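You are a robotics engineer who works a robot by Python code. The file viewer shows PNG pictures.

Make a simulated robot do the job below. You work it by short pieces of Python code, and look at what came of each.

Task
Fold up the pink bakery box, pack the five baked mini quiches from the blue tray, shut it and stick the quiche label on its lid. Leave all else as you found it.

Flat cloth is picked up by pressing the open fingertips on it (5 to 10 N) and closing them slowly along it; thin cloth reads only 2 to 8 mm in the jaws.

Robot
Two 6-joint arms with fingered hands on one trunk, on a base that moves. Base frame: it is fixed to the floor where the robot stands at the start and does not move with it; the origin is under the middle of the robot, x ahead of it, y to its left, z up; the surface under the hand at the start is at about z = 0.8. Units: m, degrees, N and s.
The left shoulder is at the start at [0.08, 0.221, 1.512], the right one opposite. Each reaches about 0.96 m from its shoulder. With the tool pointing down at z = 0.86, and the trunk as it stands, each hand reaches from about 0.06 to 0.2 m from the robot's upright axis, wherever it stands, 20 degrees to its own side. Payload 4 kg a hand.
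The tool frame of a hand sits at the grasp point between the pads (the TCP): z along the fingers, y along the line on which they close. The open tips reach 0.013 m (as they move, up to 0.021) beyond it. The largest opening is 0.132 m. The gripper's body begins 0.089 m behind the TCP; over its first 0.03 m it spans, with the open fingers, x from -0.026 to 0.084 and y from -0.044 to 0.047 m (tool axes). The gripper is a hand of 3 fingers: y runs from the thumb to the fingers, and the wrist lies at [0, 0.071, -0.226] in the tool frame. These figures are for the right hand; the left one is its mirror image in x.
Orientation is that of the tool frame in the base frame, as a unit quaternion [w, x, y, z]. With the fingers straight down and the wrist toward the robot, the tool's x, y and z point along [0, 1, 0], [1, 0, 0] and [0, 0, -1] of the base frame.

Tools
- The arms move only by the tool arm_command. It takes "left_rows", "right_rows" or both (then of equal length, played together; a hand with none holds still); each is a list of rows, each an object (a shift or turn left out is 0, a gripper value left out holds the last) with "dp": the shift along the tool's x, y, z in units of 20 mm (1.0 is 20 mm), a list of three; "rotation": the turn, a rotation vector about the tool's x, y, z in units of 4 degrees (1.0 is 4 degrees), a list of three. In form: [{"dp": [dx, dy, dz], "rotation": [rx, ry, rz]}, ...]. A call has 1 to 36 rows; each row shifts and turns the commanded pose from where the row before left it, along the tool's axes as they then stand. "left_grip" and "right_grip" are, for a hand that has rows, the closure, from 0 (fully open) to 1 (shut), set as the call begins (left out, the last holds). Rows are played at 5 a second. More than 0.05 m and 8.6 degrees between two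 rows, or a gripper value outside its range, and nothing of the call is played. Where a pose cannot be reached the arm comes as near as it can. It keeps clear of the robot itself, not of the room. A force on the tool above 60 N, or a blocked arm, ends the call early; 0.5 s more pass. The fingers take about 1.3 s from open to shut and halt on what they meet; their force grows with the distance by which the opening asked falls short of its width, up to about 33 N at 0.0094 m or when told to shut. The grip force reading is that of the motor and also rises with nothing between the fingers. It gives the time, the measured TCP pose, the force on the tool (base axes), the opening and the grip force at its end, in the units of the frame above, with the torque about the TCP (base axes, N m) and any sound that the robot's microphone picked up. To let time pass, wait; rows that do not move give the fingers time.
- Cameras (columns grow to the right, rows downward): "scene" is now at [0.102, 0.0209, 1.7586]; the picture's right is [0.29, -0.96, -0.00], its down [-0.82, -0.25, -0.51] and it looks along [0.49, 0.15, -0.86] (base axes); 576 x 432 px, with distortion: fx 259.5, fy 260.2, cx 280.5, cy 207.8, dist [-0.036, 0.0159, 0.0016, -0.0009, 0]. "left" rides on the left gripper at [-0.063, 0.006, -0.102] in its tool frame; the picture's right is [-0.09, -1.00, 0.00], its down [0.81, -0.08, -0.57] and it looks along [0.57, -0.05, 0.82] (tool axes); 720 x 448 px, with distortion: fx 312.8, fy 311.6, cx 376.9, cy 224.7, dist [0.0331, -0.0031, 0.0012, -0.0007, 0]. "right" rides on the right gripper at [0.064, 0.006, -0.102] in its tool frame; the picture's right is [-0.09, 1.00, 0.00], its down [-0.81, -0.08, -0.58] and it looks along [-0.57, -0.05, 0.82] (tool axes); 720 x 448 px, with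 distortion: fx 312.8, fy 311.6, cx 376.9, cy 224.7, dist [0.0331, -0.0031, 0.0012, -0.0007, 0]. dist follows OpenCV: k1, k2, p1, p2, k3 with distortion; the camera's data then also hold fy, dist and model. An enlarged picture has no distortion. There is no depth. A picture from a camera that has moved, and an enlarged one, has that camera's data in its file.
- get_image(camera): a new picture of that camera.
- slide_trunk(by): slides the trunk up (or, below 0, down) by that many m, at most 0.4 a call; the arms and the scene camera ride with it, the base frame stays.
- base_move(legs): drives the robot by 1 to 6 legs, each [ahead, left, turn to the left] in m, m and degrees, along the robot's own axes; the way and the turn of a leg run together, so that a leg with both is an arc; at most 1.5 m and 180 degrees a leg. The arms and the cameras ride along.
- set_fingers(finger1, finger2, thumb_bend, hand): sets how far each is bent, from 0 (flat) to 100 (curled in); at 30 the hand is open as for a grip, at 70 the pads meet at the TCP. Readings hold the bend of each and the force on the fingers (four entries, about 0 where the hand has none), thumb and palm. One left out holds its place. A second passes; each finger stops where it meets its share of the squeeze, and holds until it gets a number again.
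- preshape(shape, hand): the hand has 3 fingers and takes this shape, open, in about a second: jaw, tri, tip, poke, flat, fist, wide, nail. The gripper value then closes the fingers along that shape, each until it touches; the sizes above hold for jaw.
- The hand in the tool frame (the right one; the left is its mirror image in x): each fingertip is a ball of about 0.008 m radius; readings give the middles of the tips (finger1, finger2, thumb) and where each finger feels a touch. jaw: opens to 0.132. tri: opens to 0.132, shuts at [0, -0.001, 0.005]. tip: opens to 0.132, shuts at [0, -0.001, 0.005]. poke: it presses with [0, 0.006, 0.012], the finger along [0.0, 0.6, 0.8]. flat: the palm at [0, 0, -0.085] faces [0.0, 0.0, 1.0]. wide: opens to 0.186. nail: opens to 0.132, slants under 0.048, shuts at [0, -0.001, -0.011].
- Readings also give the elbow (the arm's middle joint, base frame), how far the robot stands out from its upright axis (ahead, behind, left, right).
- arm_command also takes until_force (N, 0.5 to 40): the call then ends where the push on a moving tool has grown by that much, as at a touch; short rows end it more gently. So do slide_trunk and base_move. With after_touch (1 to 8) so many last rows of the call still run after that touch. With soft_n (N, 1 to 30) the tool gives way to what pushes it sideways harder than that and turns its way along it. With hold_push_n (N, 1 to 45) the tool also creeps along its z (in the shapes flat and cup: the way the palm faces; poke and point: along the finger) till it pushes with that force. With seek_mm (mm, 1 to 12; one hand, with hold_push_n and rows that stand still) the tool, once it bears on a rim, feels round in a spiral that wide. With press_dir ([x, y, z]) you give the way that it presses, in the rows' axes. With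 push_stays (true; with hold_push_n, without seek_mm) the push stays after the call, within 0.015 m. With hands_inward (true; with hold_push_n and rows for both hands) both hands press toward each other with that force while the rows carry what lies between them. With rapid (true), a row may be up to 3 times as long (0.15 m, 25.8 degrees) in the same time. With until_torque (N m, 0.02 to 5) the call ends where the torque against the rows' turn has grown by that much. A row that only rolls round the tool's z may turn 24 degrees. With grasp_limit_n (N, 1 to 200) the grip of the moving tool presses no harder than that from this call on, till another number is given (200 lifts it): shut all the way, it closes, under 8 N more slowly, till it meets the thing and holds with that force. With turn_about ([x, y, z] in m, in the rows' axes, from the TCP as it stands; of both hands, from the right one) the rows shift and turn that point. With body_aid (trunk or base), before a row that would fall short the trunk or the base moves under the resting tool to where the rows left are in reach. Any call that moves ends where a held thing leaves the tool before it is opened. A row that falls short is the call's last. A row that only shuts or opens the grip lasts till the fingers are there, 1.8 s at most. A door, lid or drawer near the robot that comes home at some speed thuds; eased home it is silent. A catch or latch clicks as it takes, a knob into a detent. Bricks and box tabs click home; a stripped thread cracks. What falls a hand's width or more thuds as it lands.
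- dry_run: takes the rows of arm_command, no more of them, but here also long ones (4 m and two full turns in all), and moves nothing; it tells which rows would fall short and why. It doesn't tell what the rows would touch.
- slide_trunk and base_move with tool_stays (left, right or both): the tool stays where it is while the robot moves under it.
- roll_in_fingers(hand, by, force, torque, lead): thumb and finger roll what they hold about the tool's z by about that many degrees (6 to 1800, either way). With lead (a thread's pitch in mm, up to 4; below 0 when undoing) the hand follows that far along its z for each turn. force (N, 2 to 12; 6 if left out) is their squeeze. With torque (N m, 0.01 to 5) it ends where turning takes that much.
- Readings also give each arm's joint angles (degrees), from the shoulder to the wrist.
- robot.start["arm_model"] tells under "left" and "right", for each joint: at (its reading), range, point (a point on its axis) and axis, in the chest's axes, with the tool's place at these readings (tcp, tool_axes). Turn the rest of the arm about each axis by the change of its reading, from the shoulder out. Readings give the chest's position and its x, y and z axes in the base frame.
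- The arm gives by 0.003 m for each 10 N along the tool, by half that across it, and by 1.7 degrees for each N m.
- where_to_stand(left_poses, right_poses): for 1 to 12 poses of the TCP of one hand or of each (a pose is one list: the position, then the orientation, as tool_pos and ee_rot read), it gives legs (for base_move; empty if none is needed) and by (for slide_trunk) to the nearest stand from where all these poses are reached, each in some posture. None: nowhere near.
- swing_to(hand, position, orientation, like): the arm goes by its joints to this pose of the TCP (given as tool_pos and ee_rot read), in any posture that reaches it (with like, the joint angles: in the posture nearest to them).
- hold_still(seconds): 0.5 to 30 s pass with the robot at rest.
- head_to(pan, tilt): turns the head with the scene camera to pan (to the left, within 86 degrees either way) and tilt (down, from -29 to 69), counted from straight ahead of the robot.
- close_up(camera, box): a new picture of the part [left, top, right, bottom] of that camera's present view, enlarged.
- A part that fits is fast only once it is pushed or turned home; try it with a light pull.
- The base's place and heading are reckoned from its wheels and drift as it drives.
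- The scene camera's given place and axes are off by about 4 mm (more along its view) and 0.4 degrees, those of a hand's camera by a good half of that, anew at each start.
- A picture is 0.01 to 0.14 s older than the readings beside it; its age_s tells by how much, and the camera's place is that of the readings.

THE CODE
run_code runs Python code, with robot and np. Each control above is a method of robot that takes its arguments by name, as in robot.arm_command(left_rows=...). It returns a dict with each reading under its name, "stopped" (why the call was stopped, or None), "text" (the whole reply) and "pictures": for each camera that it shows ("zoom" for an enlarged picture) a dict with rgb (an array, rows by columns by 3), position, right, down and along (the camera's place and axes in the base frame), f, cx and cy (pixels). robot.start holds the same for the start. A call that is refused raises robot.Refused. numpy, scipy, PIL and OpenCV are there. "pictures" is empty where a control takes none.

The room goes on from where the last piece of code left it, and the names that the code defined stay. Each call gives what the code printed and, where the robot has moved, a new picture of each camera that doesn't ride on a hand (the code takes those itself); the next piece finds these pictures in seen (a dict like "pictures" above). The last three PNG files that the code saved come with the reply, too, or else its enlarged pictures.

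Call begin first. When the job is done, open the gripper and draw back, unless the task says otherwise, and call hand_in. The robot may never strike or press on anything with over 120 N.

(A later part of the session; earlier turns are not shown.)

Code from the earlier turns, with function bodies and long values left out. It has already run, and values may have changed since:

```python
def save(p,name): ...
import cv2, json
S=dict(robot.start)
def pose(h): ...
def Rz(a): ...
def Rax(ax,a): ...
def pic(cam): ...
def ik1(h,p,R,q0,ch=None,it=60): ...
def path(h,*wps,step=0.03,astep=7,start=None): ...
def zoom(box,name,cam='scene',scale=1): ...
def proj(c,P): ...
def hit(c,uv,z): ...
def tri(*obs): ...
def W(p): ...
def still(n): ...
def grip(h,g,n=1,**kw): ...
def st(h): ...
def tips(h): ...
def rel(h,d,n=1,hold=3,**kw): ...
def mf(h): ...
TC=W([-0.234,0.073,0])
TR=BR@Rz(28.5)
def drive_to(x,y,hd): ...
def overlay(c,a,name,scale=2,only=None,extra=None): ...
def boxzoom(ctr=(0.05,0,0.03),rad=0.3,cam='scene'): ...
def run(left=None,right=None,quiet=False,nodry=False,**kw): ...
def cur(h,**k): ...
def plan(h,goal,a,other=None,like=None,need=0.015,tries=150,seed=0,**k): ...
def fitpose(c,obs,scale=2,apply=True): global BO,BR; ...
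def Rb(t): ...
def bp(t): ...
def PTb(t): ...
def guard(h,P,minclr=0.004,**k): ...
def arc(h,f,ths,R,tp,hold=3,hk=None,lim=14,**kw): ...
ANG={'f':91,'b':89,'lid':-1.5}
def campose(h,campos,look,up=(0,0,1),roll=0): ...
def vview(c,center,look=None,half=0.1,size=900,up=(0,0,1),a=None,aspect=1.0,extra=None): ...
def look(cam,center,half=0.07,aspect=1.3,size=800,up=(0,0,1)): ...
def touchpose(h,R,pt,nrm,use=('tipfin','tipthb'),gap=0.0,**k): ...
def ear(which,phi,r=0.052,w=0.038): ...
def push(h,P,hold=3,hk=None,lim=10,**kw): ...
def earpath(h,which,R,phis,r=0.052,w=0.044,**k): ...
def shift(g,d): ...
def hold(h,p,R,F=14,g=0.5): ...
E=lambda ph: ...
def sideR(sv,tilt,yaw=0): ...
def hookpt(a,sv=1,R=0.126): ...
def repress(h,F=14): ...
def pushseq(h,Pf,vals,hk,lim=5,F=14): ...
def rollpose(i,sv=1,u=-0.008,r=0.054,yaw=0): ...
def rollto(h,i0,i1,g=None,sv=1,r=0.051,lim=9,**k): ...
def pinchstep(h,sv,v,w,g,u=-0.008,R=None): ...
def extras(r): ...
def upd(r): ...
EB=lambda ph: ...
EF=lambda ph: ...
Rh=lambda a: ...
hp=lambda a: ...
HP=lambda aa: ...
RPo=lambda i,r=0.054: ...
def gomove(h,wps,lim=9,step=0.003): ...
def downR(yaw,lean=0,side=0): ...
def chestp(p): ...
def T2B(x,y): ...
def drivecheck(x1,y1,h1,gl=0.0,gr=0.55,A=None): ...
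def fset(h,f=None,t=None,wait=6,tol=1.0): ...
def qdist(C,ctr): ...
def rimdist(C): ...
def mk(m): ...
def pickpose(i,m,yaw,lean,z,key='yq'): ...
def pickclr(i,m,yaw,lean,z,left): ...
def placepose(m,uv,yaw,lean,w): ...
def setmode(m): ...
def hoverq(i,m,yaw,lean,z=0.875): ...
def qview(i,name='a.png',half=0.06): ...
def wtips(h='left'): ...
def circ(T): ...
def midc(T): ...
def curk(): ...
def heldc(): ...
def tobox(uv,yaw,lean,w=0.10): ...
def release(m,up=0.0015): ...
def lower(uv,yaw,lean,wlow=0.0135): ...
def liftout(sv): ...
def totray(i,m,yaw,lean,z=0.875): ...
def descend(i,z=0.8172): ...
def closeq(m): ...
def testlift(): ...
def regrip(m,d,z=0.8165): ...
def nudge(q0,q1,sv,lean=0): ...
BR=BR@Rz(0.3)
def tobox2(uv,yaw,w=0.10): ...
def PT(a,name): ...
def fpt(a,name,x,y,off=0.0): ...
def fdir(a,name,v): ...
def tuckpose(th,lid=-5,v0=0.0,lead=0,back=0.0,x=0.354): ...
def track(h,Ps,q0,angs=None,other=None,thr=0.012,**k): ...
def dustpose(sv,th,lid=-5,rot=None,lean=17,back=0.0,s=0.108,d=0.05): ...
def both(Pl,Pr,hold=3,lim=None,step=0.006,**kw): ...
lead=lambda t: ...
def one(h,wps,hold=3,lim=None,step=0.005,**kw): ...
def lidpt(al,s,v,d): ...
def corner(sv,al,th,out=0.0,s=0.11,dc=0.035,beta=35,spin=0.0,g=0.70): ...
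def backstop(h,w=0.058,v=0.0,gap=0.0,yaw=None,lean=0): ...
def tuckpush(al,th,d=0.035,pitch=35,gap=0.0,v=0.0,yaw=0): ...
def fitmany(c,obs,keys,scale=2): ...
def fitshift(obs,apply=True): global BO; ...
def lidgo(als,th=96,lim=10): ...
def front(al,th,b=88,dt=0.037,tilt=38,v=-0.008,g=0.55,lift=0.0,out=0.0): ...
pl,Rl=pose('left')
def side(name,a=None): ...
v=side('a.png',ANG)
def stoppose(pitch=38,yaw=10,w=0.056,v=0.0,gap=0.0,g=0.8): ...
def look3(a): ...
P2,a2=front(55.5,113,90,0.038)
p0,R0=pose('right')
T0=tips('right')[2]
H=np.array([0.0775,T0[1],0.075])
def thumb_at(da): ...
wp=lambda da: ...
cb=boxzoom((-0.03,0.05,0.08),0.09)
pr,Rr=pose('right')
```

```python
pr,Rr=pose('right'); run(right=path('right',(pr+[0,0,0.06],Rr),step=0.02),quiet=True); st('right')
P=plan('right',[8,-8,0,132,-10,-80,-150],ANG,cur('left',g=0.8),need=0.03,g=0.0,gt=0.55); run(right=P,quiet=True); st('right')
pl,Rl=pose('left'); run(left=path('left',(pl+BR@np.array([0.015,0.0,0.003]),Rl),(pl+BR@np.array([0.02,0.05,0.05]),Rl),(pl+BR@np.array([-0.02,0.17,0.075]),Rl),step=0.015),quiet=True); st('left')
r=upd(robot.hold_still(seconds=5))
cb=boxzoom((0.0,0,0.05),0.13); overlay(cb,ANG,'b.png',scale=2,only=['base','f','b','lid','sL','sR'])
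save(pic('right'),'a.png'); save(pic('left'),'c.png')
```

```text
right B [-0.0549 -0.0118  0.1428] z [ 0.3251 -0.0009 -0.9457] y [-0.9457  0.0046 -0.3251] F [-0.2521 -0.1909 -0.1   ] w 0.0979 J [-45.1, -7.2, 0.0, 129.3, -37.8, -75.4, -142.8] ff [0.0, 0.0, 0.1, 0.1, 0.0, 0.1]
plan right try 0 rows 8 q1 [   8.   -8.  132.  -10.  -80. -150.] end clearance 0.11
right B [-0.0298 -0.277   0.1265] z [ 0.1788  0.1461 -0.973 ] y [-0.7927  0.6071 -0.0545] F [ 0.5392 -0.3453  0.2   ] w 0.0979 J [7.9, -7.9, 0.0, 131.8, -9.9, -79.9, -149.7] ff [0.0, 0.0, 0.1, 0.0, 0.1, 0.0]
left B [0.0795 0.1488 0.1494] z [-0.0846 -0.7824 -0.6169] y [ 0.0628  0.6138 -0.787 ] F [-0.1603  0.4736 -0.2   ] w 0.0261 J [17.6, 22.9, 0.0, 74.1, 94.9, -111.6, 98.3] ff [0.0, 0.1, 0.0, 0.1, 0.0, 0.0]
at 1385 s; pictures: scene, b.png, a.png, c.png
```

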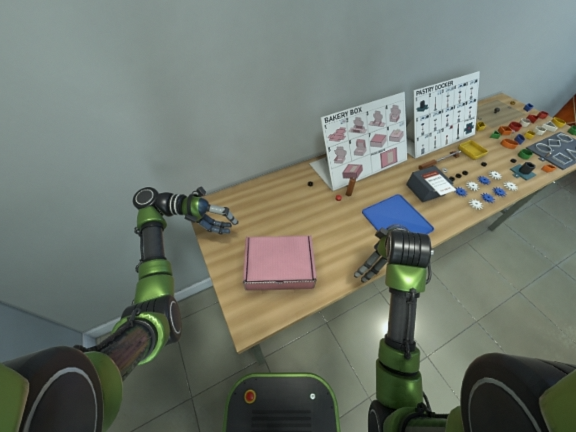

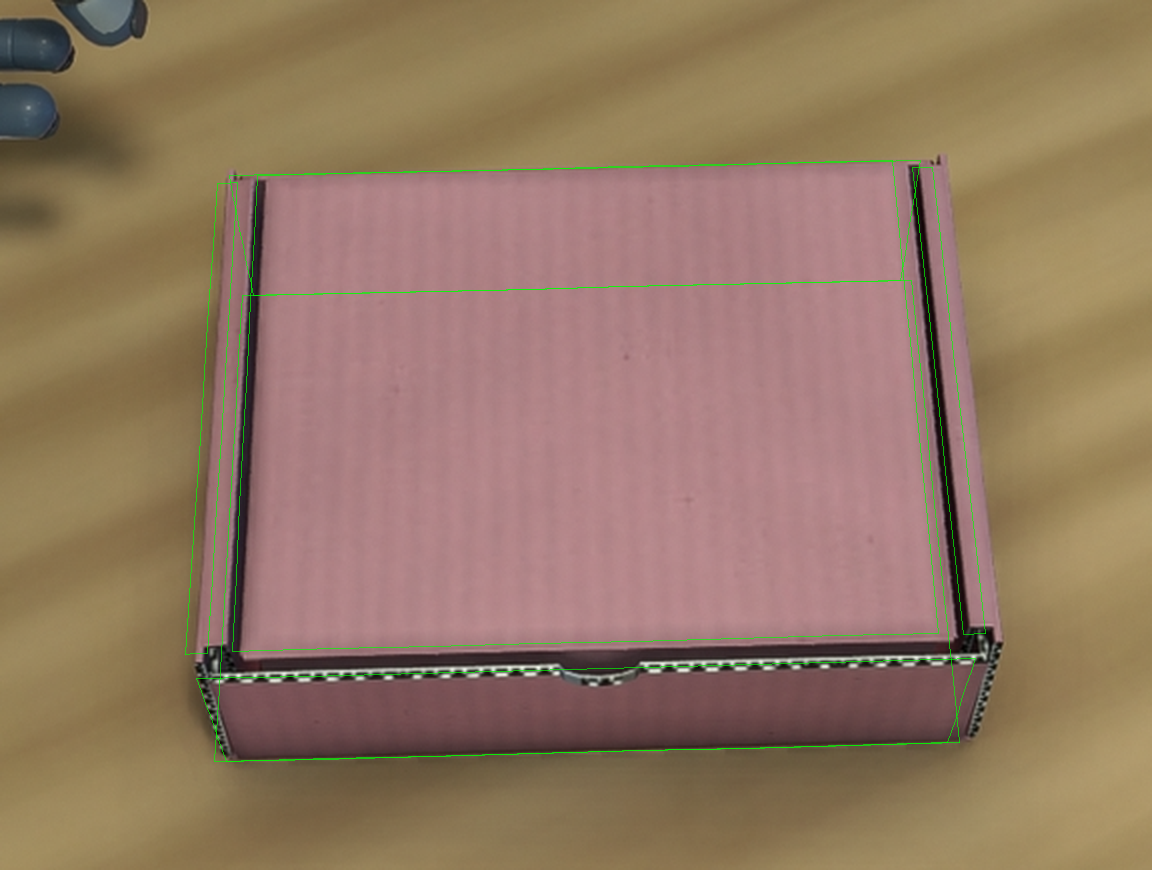

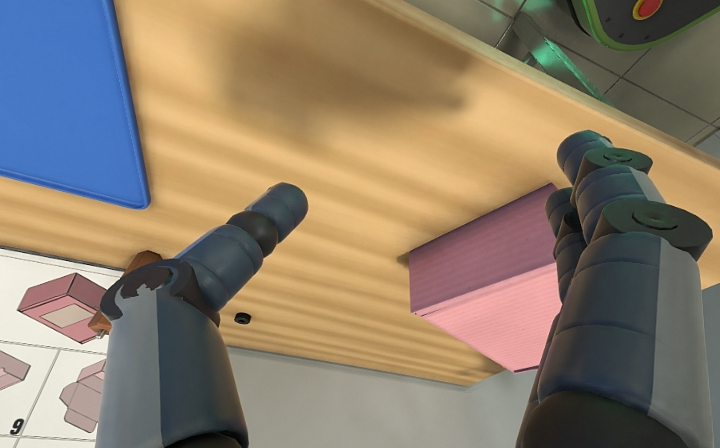

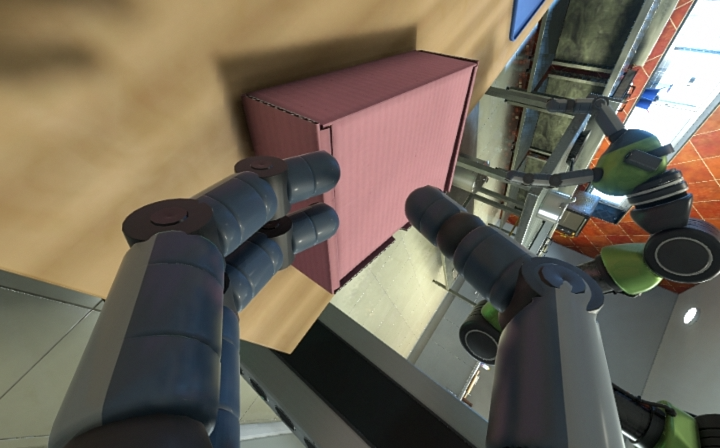

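```python
r=upd(robot.slide_trunk(by=0.08))
r=upd(robot.arm_command(left_rows=still(1),right_rows=still(1),left_grip=0.7,right_grip=0.7))
P=plan('left',[15,-15,0,128,30,-80,110],ANG,cur('right',g=0.7),need=0.04,g=0.7); run(left=P,quiet=True); st('left')
P=plan('right',[5,-22,0,125,0,-45,0],ANG,cur('left',g=0.7),need=0.04,g=0.7); run(right=P,quiet=True); st('right')
def Tb(x,y): return TC+TR@np.array([x,y,0])
print(Tb(-0.48,-0.72), (np.array([0.70,-0.11,0.8])-TC)@TR)
x0,y0,h0=S['robot x, y, heading']
tg=Tb(-0.46,-0.71)
d=drivecheck(0.02,0.70,h0,gl=0.7,gr=0.7)
if d>0.04:
    drive_to(0.02,0.70,h0)
    d=drivecheck(tg[0],tg[1],5.7,gl=0.7,gr=0.7)
    if d>0.04: drive_to(tg[0],tg[1],5.7)
r=upd(robot.head_to(pan=-12,tilt=48))
```

```text
plan left try 0 rows 11 q1 [ 15. -15. 128.  30. -80. 110.] end clearance 0.147
left B [-0.0352  0.2746  0.1542] z [ 0.2711  0.1961 -0.9424] y [-0.5984  0.8012 -0.0054] F [ 1.1031  0.7957 -0.1   ] w 0.0395 J [15.0, -14.8, 0.0, 127.7, 30.1, -80.1, 109.8] ff [0.0, 0.1, 0.0, 0.0, 0.0, 0.0]
plan right try 0 rows 21 q1 [  5. -22. 125.   0. -45.   0.] end clearance 0.192
right B [ 0.0519 -0.2714  0.2802] z [ 0.9835 -0.118   0.1368] y [-0.1365  0.0109  0.9906] F [1.0419 0.3527 0.4   ] w 0.0395 J [4.8, -22.0, 0.0, 125.2, -0.2, -45.1, 0.7] ff [0.0, 0.0, 0.0, 0.1, 0.1, 0.0]
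[-0.0031  0.0349  0.8   ] [ 0.2053 -0.934   0.    ]
[[0.147 0.147 0.147 0.147 0.147 0.145 0.137 0.13  0.123 0.116 0.109 0.103 0.097 0.092 0.088 0.086]
 [0.194 0.194 0.194 0.194 0.194 0.198 0.202 0.206 0.208 0.207 0.206 0.206 0.207 0.208 0.21  0.212]]
[[-0.08856341361466359, -0.09928767178717615, 0]] None [0.0197, 0.7081, -20.6]
[[0.088 0.15  0.195 0.249 0.249 0.204 0.168 0.147 0.125 0.11  0.097 0.085 0.077 0.094 0.116 0.144]
 [0.214 0.208 0.163 0.138 0.138 0.15  0.179 0.204 0.186 0.184 0.184 0.158 0.127 0.119 0.121 0.124]]
[[0, 0, 26.3], [-0.06959004406487325, -0.6575768695577078, 0]] None [0.0161, 0.0442, 5.8]
at 1405 s; pictures: scene
```

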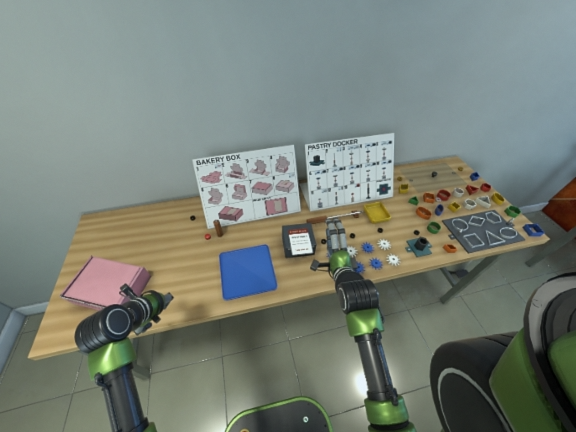

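```python
c=pic('scene')
print(c.keys())
save(c['rgb'],'a.png') if False else None
```

```text
dict_keys(['position', 'right', 'down', 'along', 'f', 'cx', 'cy', 'fy', 'dist', 'model', 'age_s', 'rgb'])
at 1405 s; pictures: none, as the robot has not moved
```

```python
c=pic('scene'); save(c,'s.png')
z1=zoom([260,205,340,265],'z1.png')
z2=zoom([190,143,302,228],'z2.png')
```

```text
at 1405 s; pictures: s.png, z1.png, z2.png
```

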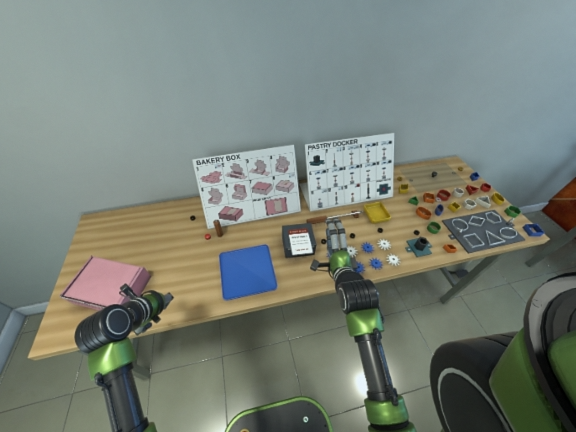

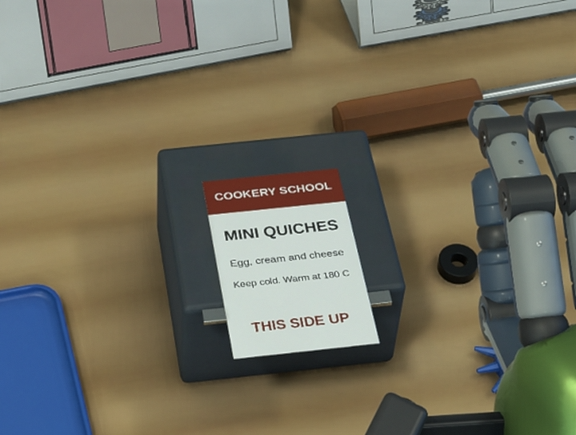

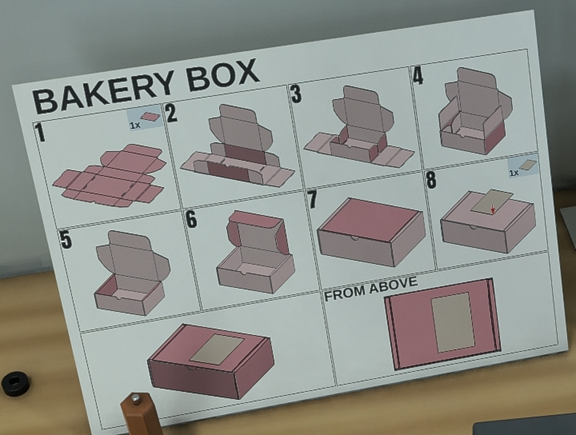

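```python
z2=zoom([250,190,294,223],'z2.png',scale=2)
z3=zoom([266,168,300,196],'z3.png',scale=1.5)
z4=zoom([212,200,250,226],'z4.png',scale=1.5)
```

```text
at 1405 s; pictures: z2.png, z3.png, z4.png
```

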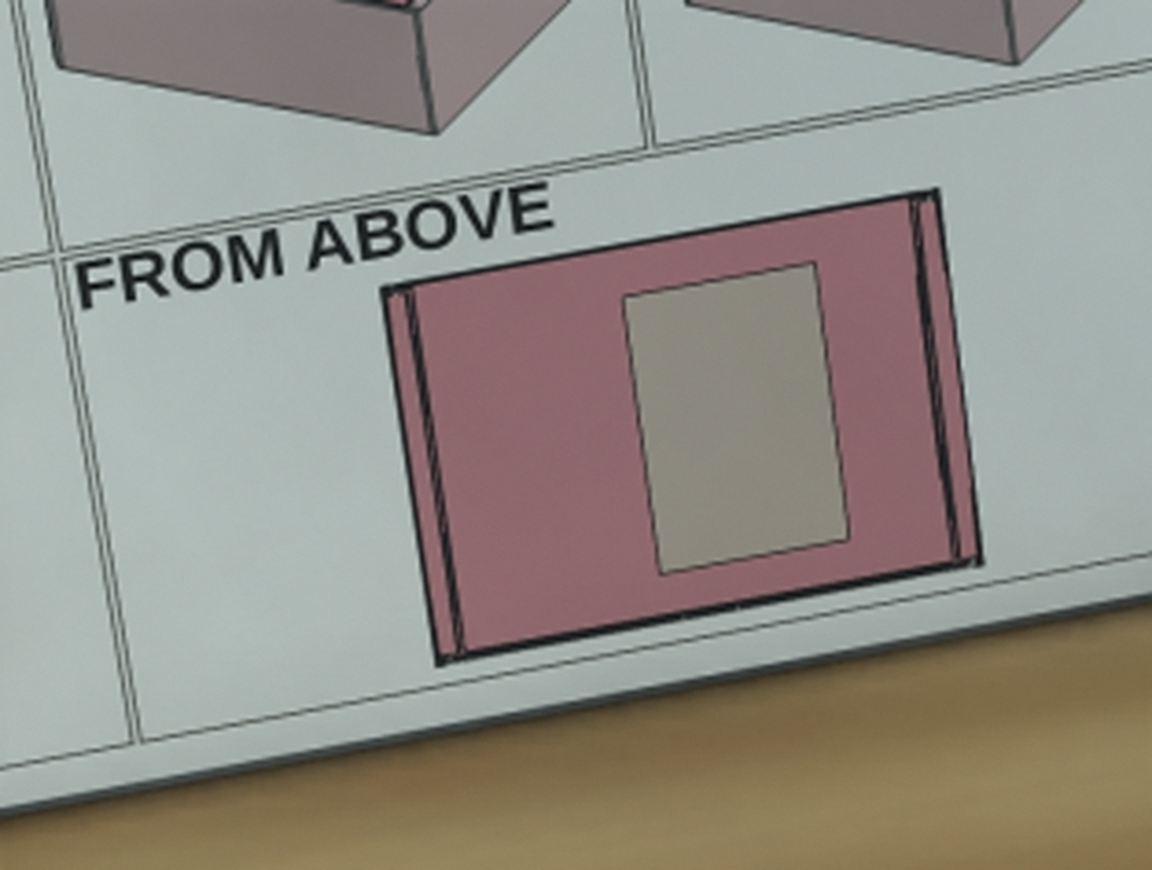

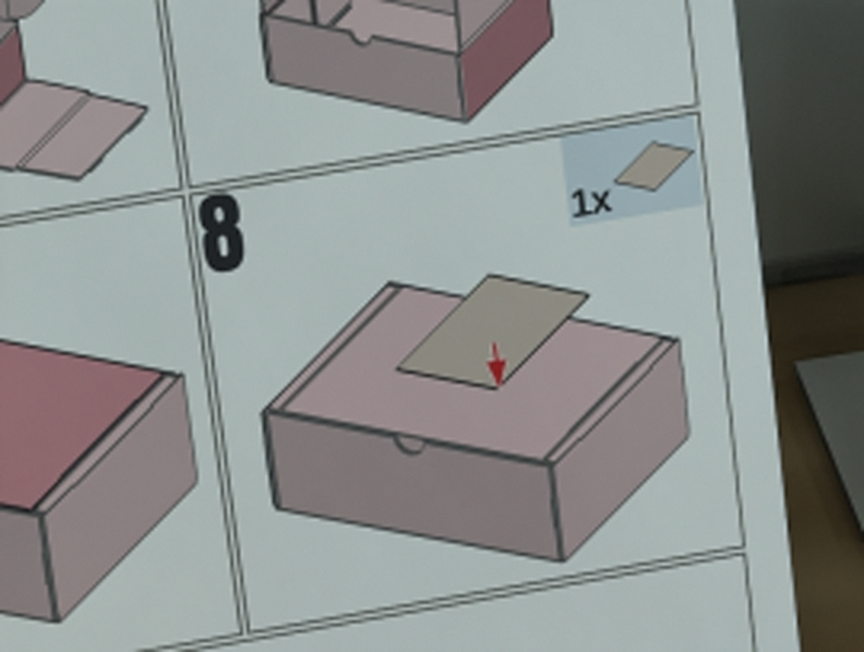

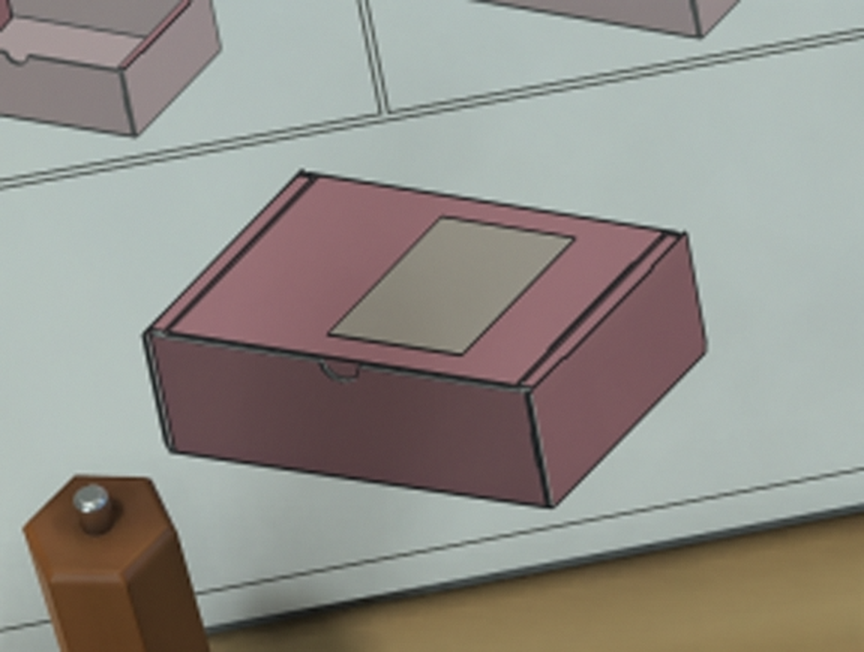

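```python
Hh=cv2.getPerspectiveTransform(np.float32([[383,287],[938,189],[982,563],[438,665]]),np.float32([[0.078,0.110],[0.078,-0.110],[-0.078,-0.110],[-0.078,0.110]]))
L=cv2.perspectiveTransform(np.float32([[[623,297],[816,262],[849,539],[661,574]]]),Hh)[0]
print(L,L.mean(0))
zd=zoom([275,215,325,265],'zd.png',scale=2)
print(zd['rgb'].shape)
cr=pic('right'); save(cr,'r.png')
print(pose('right'),S['right_joint angles'],pose('left')[0])
```

```text
[[ 0.0571  0.0184]
 [ 0.0574 -0.0585]
 [-0.0578 -0.058 ]
 [-0.0578  0.018 ]] [-0.0003 -0.02  ]
(435, 576, 3)
(array([ 0.5863, -0.1578,  1.0797]), array([[-0.0104, -0.1377,  0.9904],
       [ 0.9999, -0.0067,  0.0096],
       [ 0.0053,  0.9904,  0.1378]])) [4.8, -22.0, 0.0, 125.2, -0.2, -45.1, 0.7] [0.4296 0.3718 0.9545]
at 1405 s; pictures: zd.png, r.png
```

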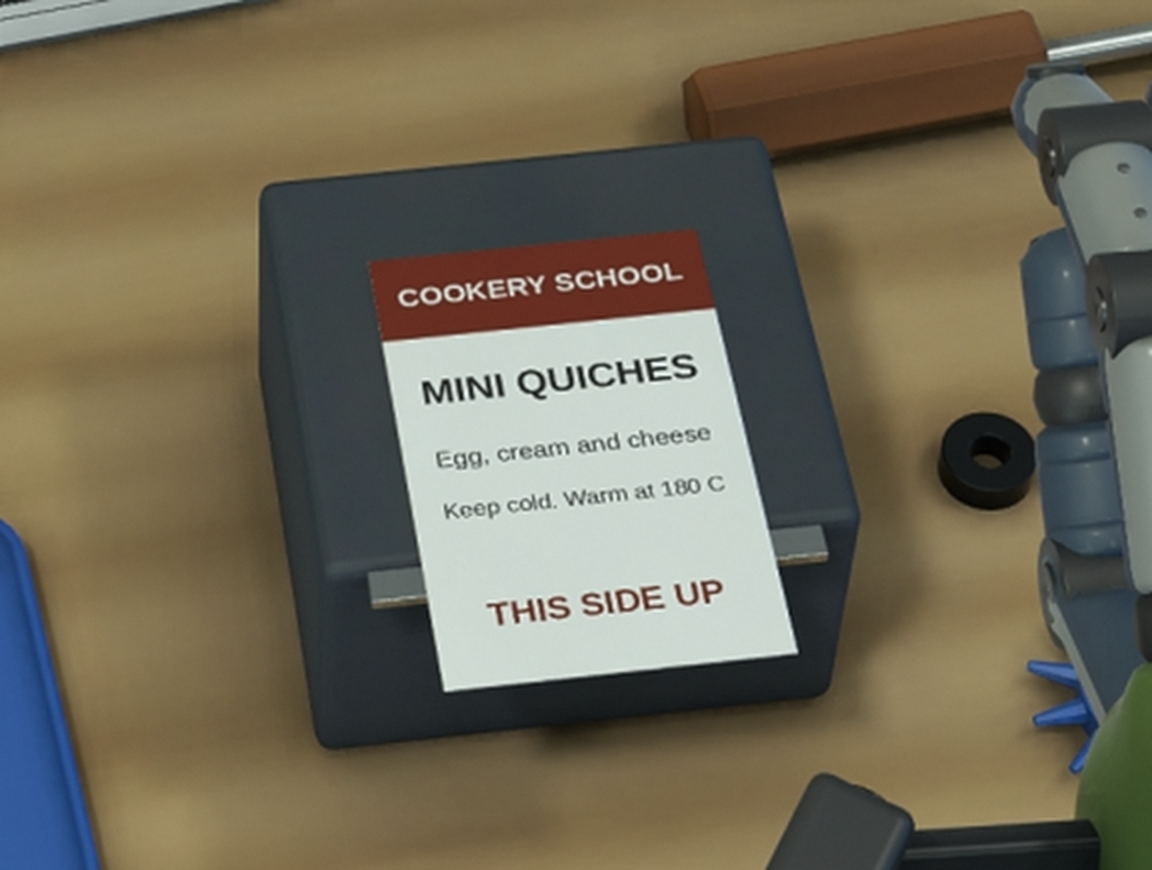

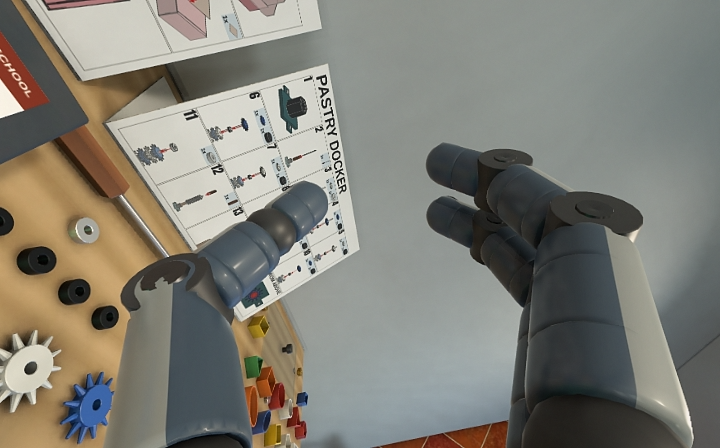

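```python
lab=[(369,262),(697,230),(797,654),(444,691)]
for z in (0.87,0.88,0.89,0.90):
    P=np.array([hit(zd,(x/2,y/2),z) for x,y in lab]); print(z,P[:,:2].tolist().__len__(),np.round(P[:,:2],4).tolist(),[round(float(np.linalg.norm(P[i]-P[(i+1)%4])),4) for i in range(4)])
for n,p in dict(bfl=(322,748),bfr=(828,697)).items(): print(n,hit(zd,(p[0]/2,p[1]/2),0.8))
for z in (0.87,0.88,0.89,0.9):
    print(z,[np.round(hit(zd,(x/2,y/2),z)[:2],4).tolist() for x,y in [(330,578),(860,520),(262,185),(765,138),(371,606),(828,560)]])
print(tri((zd,(697/2,230/2)),(cr,(49,101))))
print(S['chest position'],S['robot x, y, heading'])
```

```text
0.87 4 [[0.7447, -0.0572], [0.7457, -0.1338], [0.6309, -0.135], [0.6299, -0.0586]] [0.0765, 0.1148, 0.0765, 0.1148]
0.88 4 [[0.7372, -0.056], [0.7382, -0.1317], [0.6248, -0.1329], [0.6238, -0.0574]] [0.0756, 0.1135, 0.0755, 0.1134]
0.89 4 [[0.7298, -0.0549], [0.7307, -0.1296], [0.6187, -0.1308], [0.6177, -0.0562]] [0.0747, 0.1121, 0.0746, 0.112]
0.9 4 [[0.7223, -0.0537], [0.7233, -0.1274], [0.6126, -0.1287], [0.6117, -0.055]] [0.0738, 0.1107, 0.0737, 0.1106]
bfl [ 0.6605 -0.0372  0.8   ]
bfr [ 0.6614 -0.1548  0.8   ]
0.87 [[0.6607, -0.0379], [0.6631, -0.1553], [0.7696, -0.0353], [0.7708, -0.1544], [0.6526, -0.0458], [0.6536, -0.1463]]
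0.88 [[0.6542, -0.037], [0.6566, -0.1529], [0.7618, -0.0344], [0.763, -0.1521], [0.6463, -0.0448], [0.6472, -0.144]]
0.89 [[0.6478, -0.036], [0.6501, -0.1505], [0.7541, -0.0335], [0.7552, -0.1497], [0.6399, -0.0437], [0.6409, -0.1418]]
0.9 [[0.6413, -0.0351], [0.6436, -0.1482], [0.7463, -0.0325], [0.7474, -0.1474], [0.6336, -0.0427], [0.6345, -0.1395]]
(array([ 0.7347, -0.1286,  0.884 ]), [0.0022, 0.0022])
[0.0156, 0.047, 1.4402] [0.0161, 0.0447, 5.8]
at 1405 s; pictures: none, as the robot has not moved
```

```python
LO=np.array([0.6304,-0.0968,0.871]); LR=Rz(0.65)
def orib(yaw,pit=0,roll=0):
    y=np.radians(yaw); p=np.radians(pit)
    z=np.array([np.cos(p)*np.cos(y),np.cos(p)*np.sin(y),-np.sin(p)]); yy=np.array([np.sin(p)*np.cos(y),np.sin(p)*np.sin(y),np.cos(p)])
    return np.array([np.cross(yy,z),yy,z]).T@Rax([0,0,1],roll)
Rg=orib(0.65)
q0=np.array(S['right_joint angles'],float)
for p in [(0.57,-0.097,0.93),(0.58,-0.097,0.871),(0.637,-0.097,0.871),(0.57,-0.097,1.0)]:
    q,e=ik1('right',np.array(p),Rg,q0); print(p,np.round(q),e)
grip('right',0.8,2)
P=path('right',(np.array([0.555,-0.10,1.0]),Rg),(np.array([0.56,-0.0975,0.91]),Rg),step=0.02,astep=4)
r=run(right=P+[P[-1]]*2,until_force=8) if False else run(right=P+[P[-1]]*2)
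cr=pic('right'); save(cr,'r.png')
print(S['right_fingertips'],S['right_bend'],S['chest position'])
```

```text
(0.57, -0.097, 0.93) [-10. -20.   0. 104. -20. -36.  26.] 1.3743481043809131e-05
(0.58, -0.097, 0.871) [-10. -16.   0.  91. -25. -28.  32.] 1.5947412677513443e-06
(0.637, -0.097, 0.871) [ -7.  -8.   0.  84. -20. -28.  25.] 2.3380645569906007e-06
(0.57, -0.097, 1.0) [-10. -22.   0. 117. -16. -47.  21.] 1.287433850941343e-06
t=1409.6 stopped=None
  right: p=[ 0.5593 -0.0984  0.9087] q=[0.498 0.497 0.505 0.501] F=[0.0, 0.5, 0.3] T=[-0.02, 0.01, 0.01] w=0.0253 g=0.1 J=[-10.5, -21.7, 0.0, 101.7, -22.4, -33.2, 29.0]
[[0.0116, 0.0207, 0.0054], [-0.0124, 0.0209, 0.0049], [-0.0002, -0.0219, 0.0038]] [62.0, 62.0, 63.0] [0.0156, 0.0471, 1.4402]
at 1410 s; pictures: scene, r.png
```

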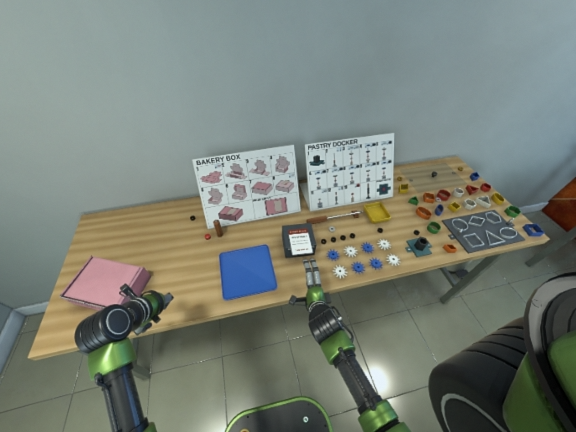

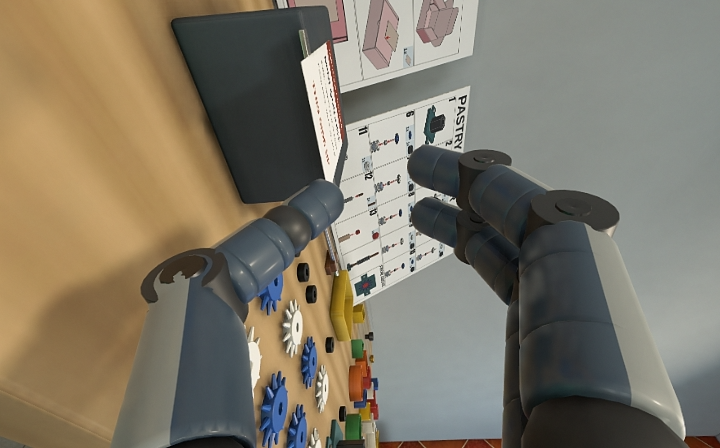

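```python
zr=zoom([240,20,400,210],'zr.png',cam='right',scale=2)
print(zr['rgb'].shape)
for P in [(0.6299,-0.0586,0.871),(0.6309,-0.135,0.871),(0.7447,-0.0572,0.871),(0.7457,-0.1338,0.871),(0.6605,-0.0372,0.8),(0.6614,-0.1548,0.8)]: print(P,proj(zr,np.array(P))*2)
```

```text
(450, 720, 3)
(0.6299, -0.0586, 0.871) [602.2447 241.8658]
(0.6309, -0.135, 0.871) [736.5137 861.4063]
(0.7447, -0.0572, 0.871) [749.6384 120.758 ]
(0.7457, -0.1338, 0.871) [819.4997 562.4166]
(0.6605, -0.0372, 0.8) [20.4225 56.6845]
(0.6614, -0.1548, 0.8) [353.2205 903.826 ]
at 1410 s; pictures: zr.png
```

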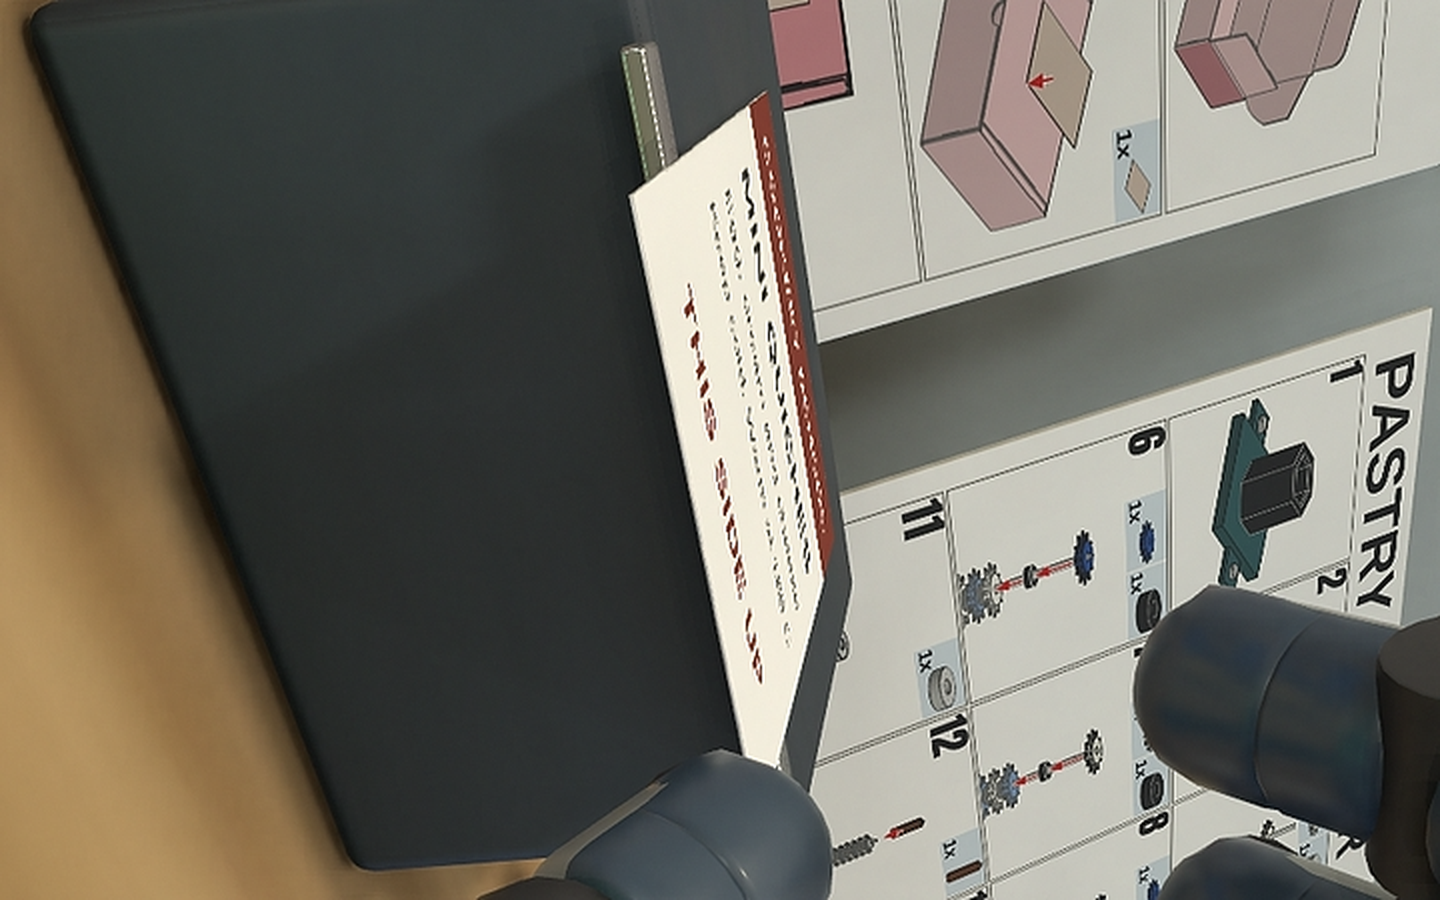

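```python
print(tri((zd,(444/2,691/2)),(zr,(630/2,196/2))))
print(tri((zd,(369/2,262/2)),(zr,(766/2,91/2))))
print(tri((zd,(697/2,230/2)),(zr,(833/2,548/2))))
P=path('right',(np.array([0.585,-0.11,0.975]),orib(0.65,15)),step=0.02,astep=4)
r=run(right=P+[P[-1]]*3)
cr2=pic('right'); 
uv=proj(cr2,np.array([0.68,-0.095,0.873])); print(uv)
bx=[int(max(0,uv[0]-130)),int(max(0,uv[1]-110)),int(uv[0]+110),int(uv[1]+110)]
zr2=zoom(bx,'zr2.png',cam='right',scale=2)
```

```text
(array([ 0.6265, -0.0561,  0.8758]), [0.0018, 0.0018])
(array([ 0.7408, -0.0548,  0.8752]), [0.0018, 0.0018])
(array([ 0.7429, -0.1316,  0.8744]), [0.0013, 0.0013])
t=1411.3 stopped=None
  right: p=[ 0.5872 -0.1121  0.9771] q=[0.427 0.557 0.564 0.435] F=[-0.2, -0.4, 0.5] T=[-0.04, 0.0, -0.01] w=0.0253 g=0.0 J=[-5.0, -16.1, 0.0, 118.2, -6.1, -67.4, 10.7]
[258.8094 106.9416]
at 1411 s; pictures: scene, zr2.png
```

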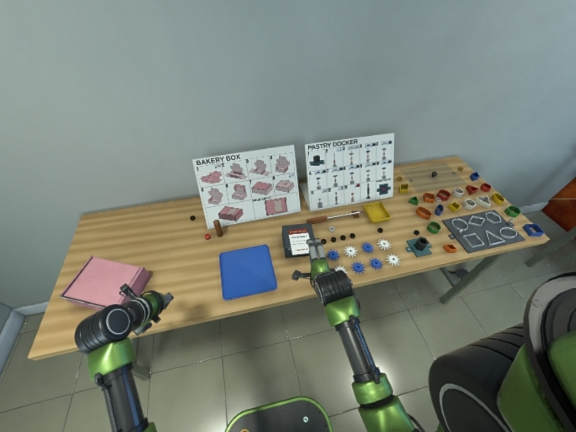

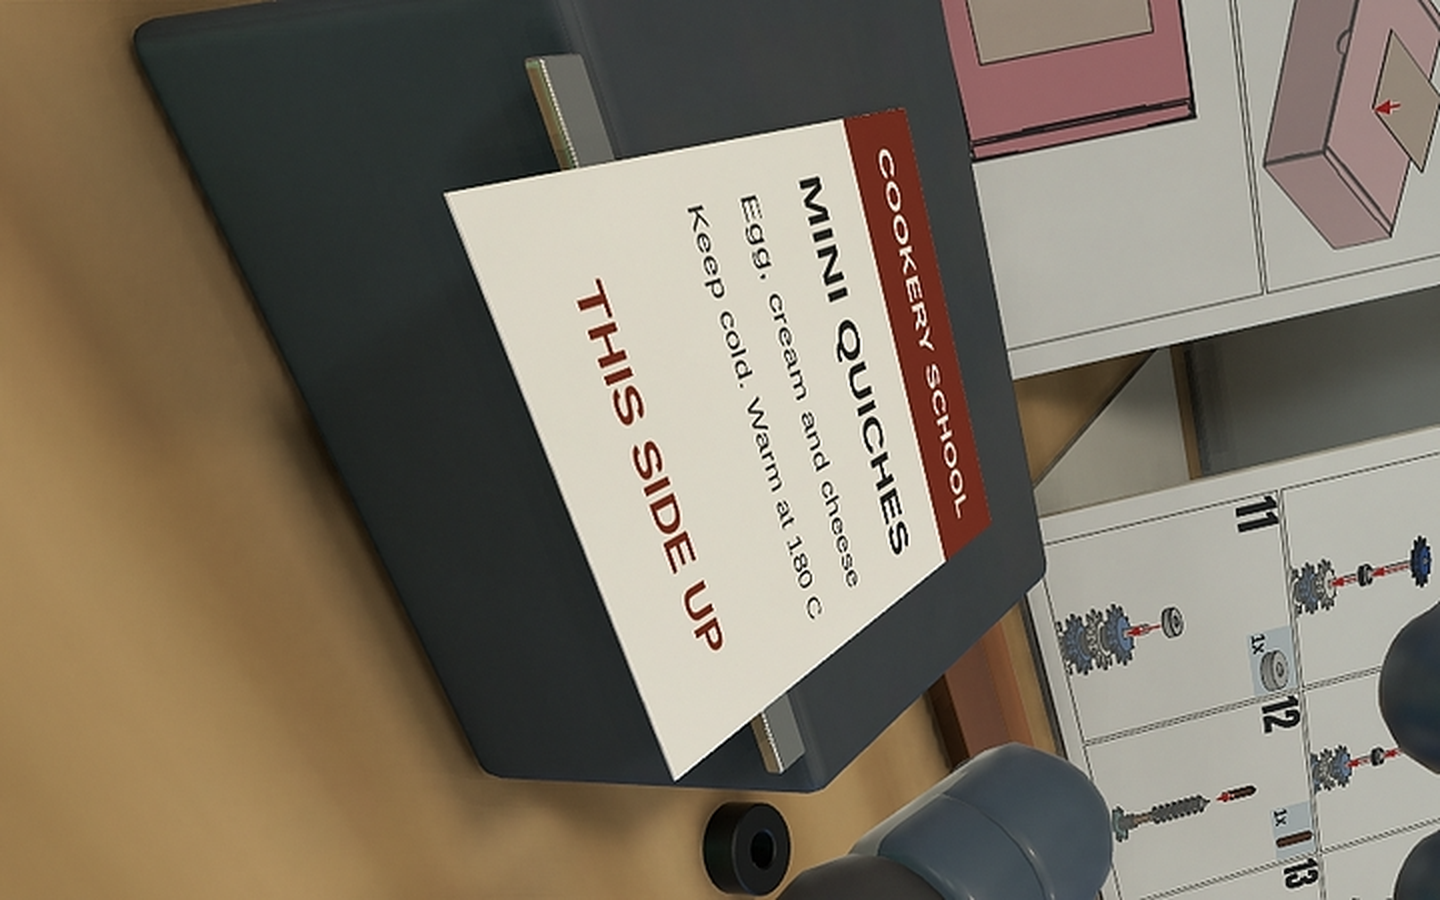

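```python
h2=lambda p:(p[0]/2,p[1]/2)
for n,a,b in [('nl',(630,196),(444,193)),('fl',(766,91),(905,107)),('fr',(833,548),(991,522)),('lipl',(640,45),(543,58))]:
    print(n,tri((zr,h2(a)),(zr2,h2(b))))
for z in (0.873,0.876,0.879):
    P=np.array([hit(zr2,h2(p),z) for p in [(905,107),(991,522),(675,781),(444,193)]]); print(z,np.round(P[:,:2],4).tolist(),[round(float(np.linalg.norm(P[i]-P[(i+1)%4])),4) for i in range(4)])
    print('  lip',hit(zr2,h2((543,58)),z-0.0005),hit(zr2,h2((780,772)),z-0.003))
print(hit(zr2,h2((135,40)),0.8),hit(zr2,h2((487,774)),0.8))
```

```text
nl (array([ 0.634 , -0.0549,  0.874 ]), [0.0001, 0.0001])
fl (array([ 0.7514, -0.0535,  0.8736]), [0.0001, 0.0001])
fr (array([ 0.7521, -0.132 ,  0.8733]), [0.0012, 0.0012])
lipl (array([ 0.6598, -0.0424,  0.8727]), [0.0, 0.0])
0.873 [[0.7525, -0.0534], [0.753, -0.1311], [0.636, -0.133], [0.635, -0.0548]] [0.0778, 0.117, 0.0783, 0.1175]
  lip [ 0.66   -0.0424  0.8725] [ 0.6634 -0.146   0.87  ]
0.876 [[0.7468, -0.0533], [0.7473, -0.1293], [0.6328, -0.1312], [0.6319, -0.0546]] [0.0761, 0.1145, 0.0766, 0.1149]
  lip [ 0.6563 -0.0425  0.8755] [ 0.6597 -0.1439  0.873 ]
0.879 [[0.7411, -0.0532], [0.7416, -0.1275], [0.6296, -0.1294], [0.6287, -0.0545]] [0.0744, 0.1119, 0.0749, 0.1124]
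  lip [ 0.6526 -0.0426  0.8785] [ 0.656  -0.1418  0.876 ]
[ 0.6669 -0.0342  0.8   ] [ 0.6679 -0.1519  0.8   ]
at 1411 s; pictures: none, as the robot has not moved
```

```python
Rg=orib(0.7)
P=path('right',(np.array([0.575,-0.094,0.92]),Rg),(np.array([0.595,-0.0937,0.885]),Rg),step=0.015,astep=4)
r=run(right=P+[P[-1]]*2,quiet=True)
P=path('right',(np.array([0.605,-0.0936,0.875]),Rg),(np.array([0.639,-0.0932,0.875]),Rg),step=0.005,astep=4)
r=run(right=P+[P[-1]]*3,until_force=4)
cr=pic('right'); save(cr,'r.png')
zr3=zoom([280,60,480,280],'zr3.png',cam='right',scale=1.5)
print(wtips('right'))
```

```text
t=1416.4 stopped=None
  right: p=[ 0.6402 -0.0955  0.8753] q=[0.498 0.498 0.502 0.502] F=[-0.1, 1.3, 0.2] T=[-0.01, -0.01, -0.01] w=0.0254 g=0.1 J=[-7.0, -8.6, 0.0, 84.9, -20.0, -28.4, 25.8]
[[ 0.6455 -0.0839  0.896 ]
 [ 0.6452 -0.1079  0.8962]
 [ 0.644  -0.0957  0.8534]]
at 1416 s; pictures: scene, r.png, zr3.png
```

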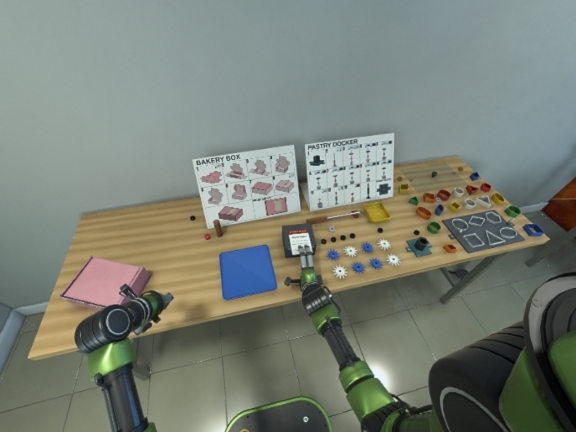

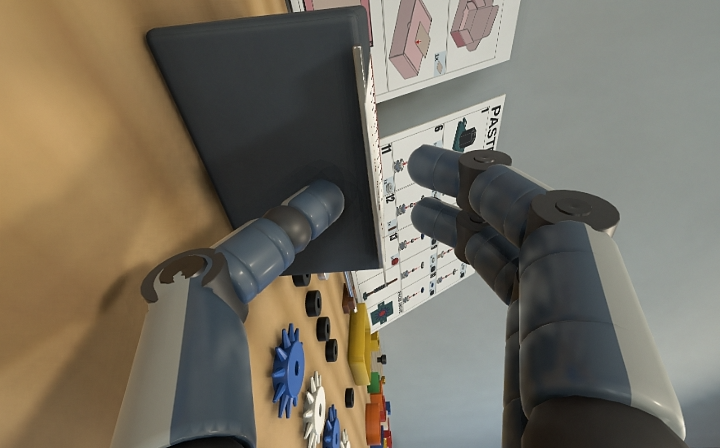

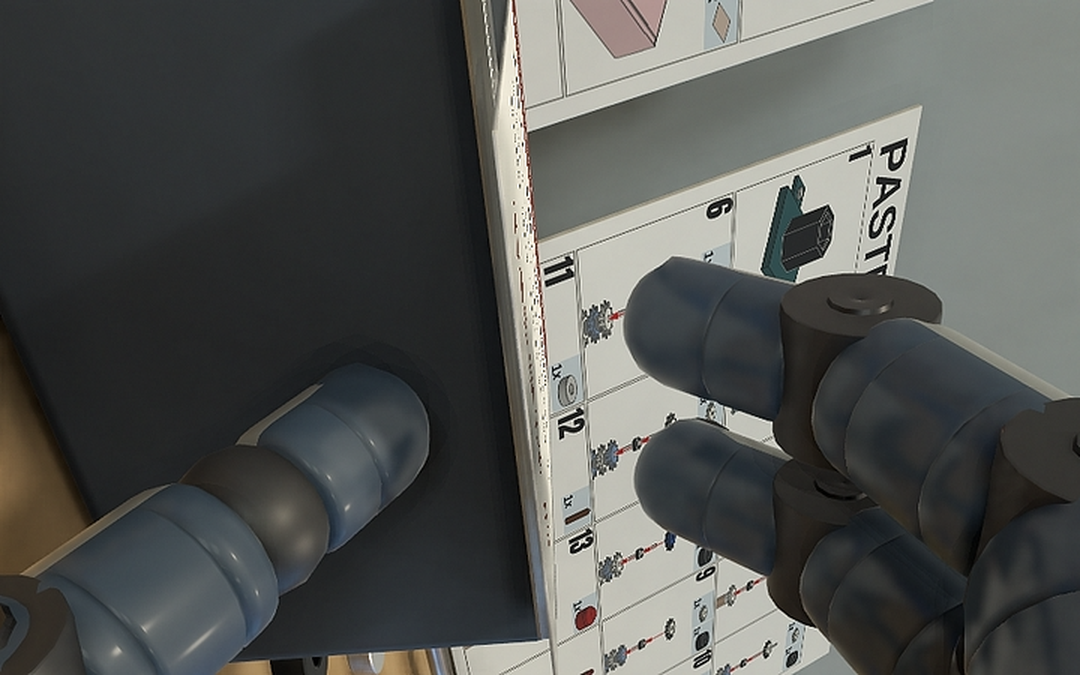

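```python
print(proj(zr3,np.array([0.633,-0.0548,0.875]))*1.5)
P=path('right',(np.array([0.640,-0.0932,0.8753]),Rg),step=0.005,astep=4)
r=run(right=P+[P[-1]]*2,quiet=True)
print(pose('right')[0])
r=grip('right',0.92,3,grasp_limit_n=14)
r=grip('right',1.0,6,grasp_limit_n=14)
print(r['text'])
cr=pic('right'); save(cr,'r.png')
zr3=zoom([280,60,480,280],'zr3.png',cam='right',scale=1.5)
```

```text
[496.3678 117.3801]
[ 0.6387 -0.0922  0.8752]
clock: 1420.2
left_tool_pos: [0.4298, 0.3718, 0.9544]
left_ee_rot: [0.158, -0.37, 0.914, 0.062]
left_wrist_force: [0.2, 0.0, 0.4]
left_mean force: [0.04, -0.15, -0.03]
left_torque: [0.01, -0.01, 0.01]
left_width: 0.0395
left_grip_force: 0.1
left_shape: jaw
left_bend: [58.0, 58.0, 58.0]
left_finger forces: [0.1, 0.0, 0.0, 0.0, 0.1, 0.0]
left_fingertips: [[-0.0118, 0.0276, 0.0049], [0.012, 0.0272, 0.0045], [0.0002, -0.0297, 0.004]]
left_joint angles: [15.0, -14.8, 0.0, 127.7, 30.1, -80.1, 109.7]
left_elbow: [0.017, 0.2533, 1.0662]
right_tool_pos: [0.6409, -0.0929, 0.875]
right_ee_rot: [0.495, 0.496, 0.504, 0.505]
right_wrist_force: [2.2, 0.6, 1.0]
right_mean force: [0.78, -0.06, 0.0]
right_torque: [-0.01, -0.02, -0.01]
right_width: 0.0002
right_grip_force: 13.7
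right_shape: jaw
right_bend: [71.0, 71.0, 72.0]
right_finger forces: [5.7, 5.7, 0.0, 0.1, 11.0, 0.1]
right_fingertips: [[0.0116, 0.006, 0.0043], [-0.012, 0.0064, 0.0048], [-0.0002, -0.0055, 0.0031]]
right_touch: [[0.0113, 0.0013, 0.0044], [-0.0117, 0.0007, 0.0046], [0.0009, -0.0001, 0.0028]]
right_joint angles: [-7.1, -8.5, 0.0, 85.0, -19.4, -28.4, 25.0]
right_elbow: [0.0981, -0.1719, 1.0651]
right joints allow a turn about the tool's z of: [140.0, -170.0]
trunk travel left (down, up): [-0.693, 0.147]
robot x, y, heading: [0.0161, 0.0447, 5.8]
stands out: [0.627, 0.29, 0.351, 0.301]
chest position: [0.0159, 0.0469, 1.4399]
chest axes: [[0.9949, 0.1006, -0.0015], [-0.1006, 0.9949, -0.0001], [0.0014, 0.0002, 1.0]]
head pan, tilt: [-12.0, 48.0]
stops so far: 1, the hardest at 64 N
at 1420 s; pictures: scene, r.png, zr3.png
```

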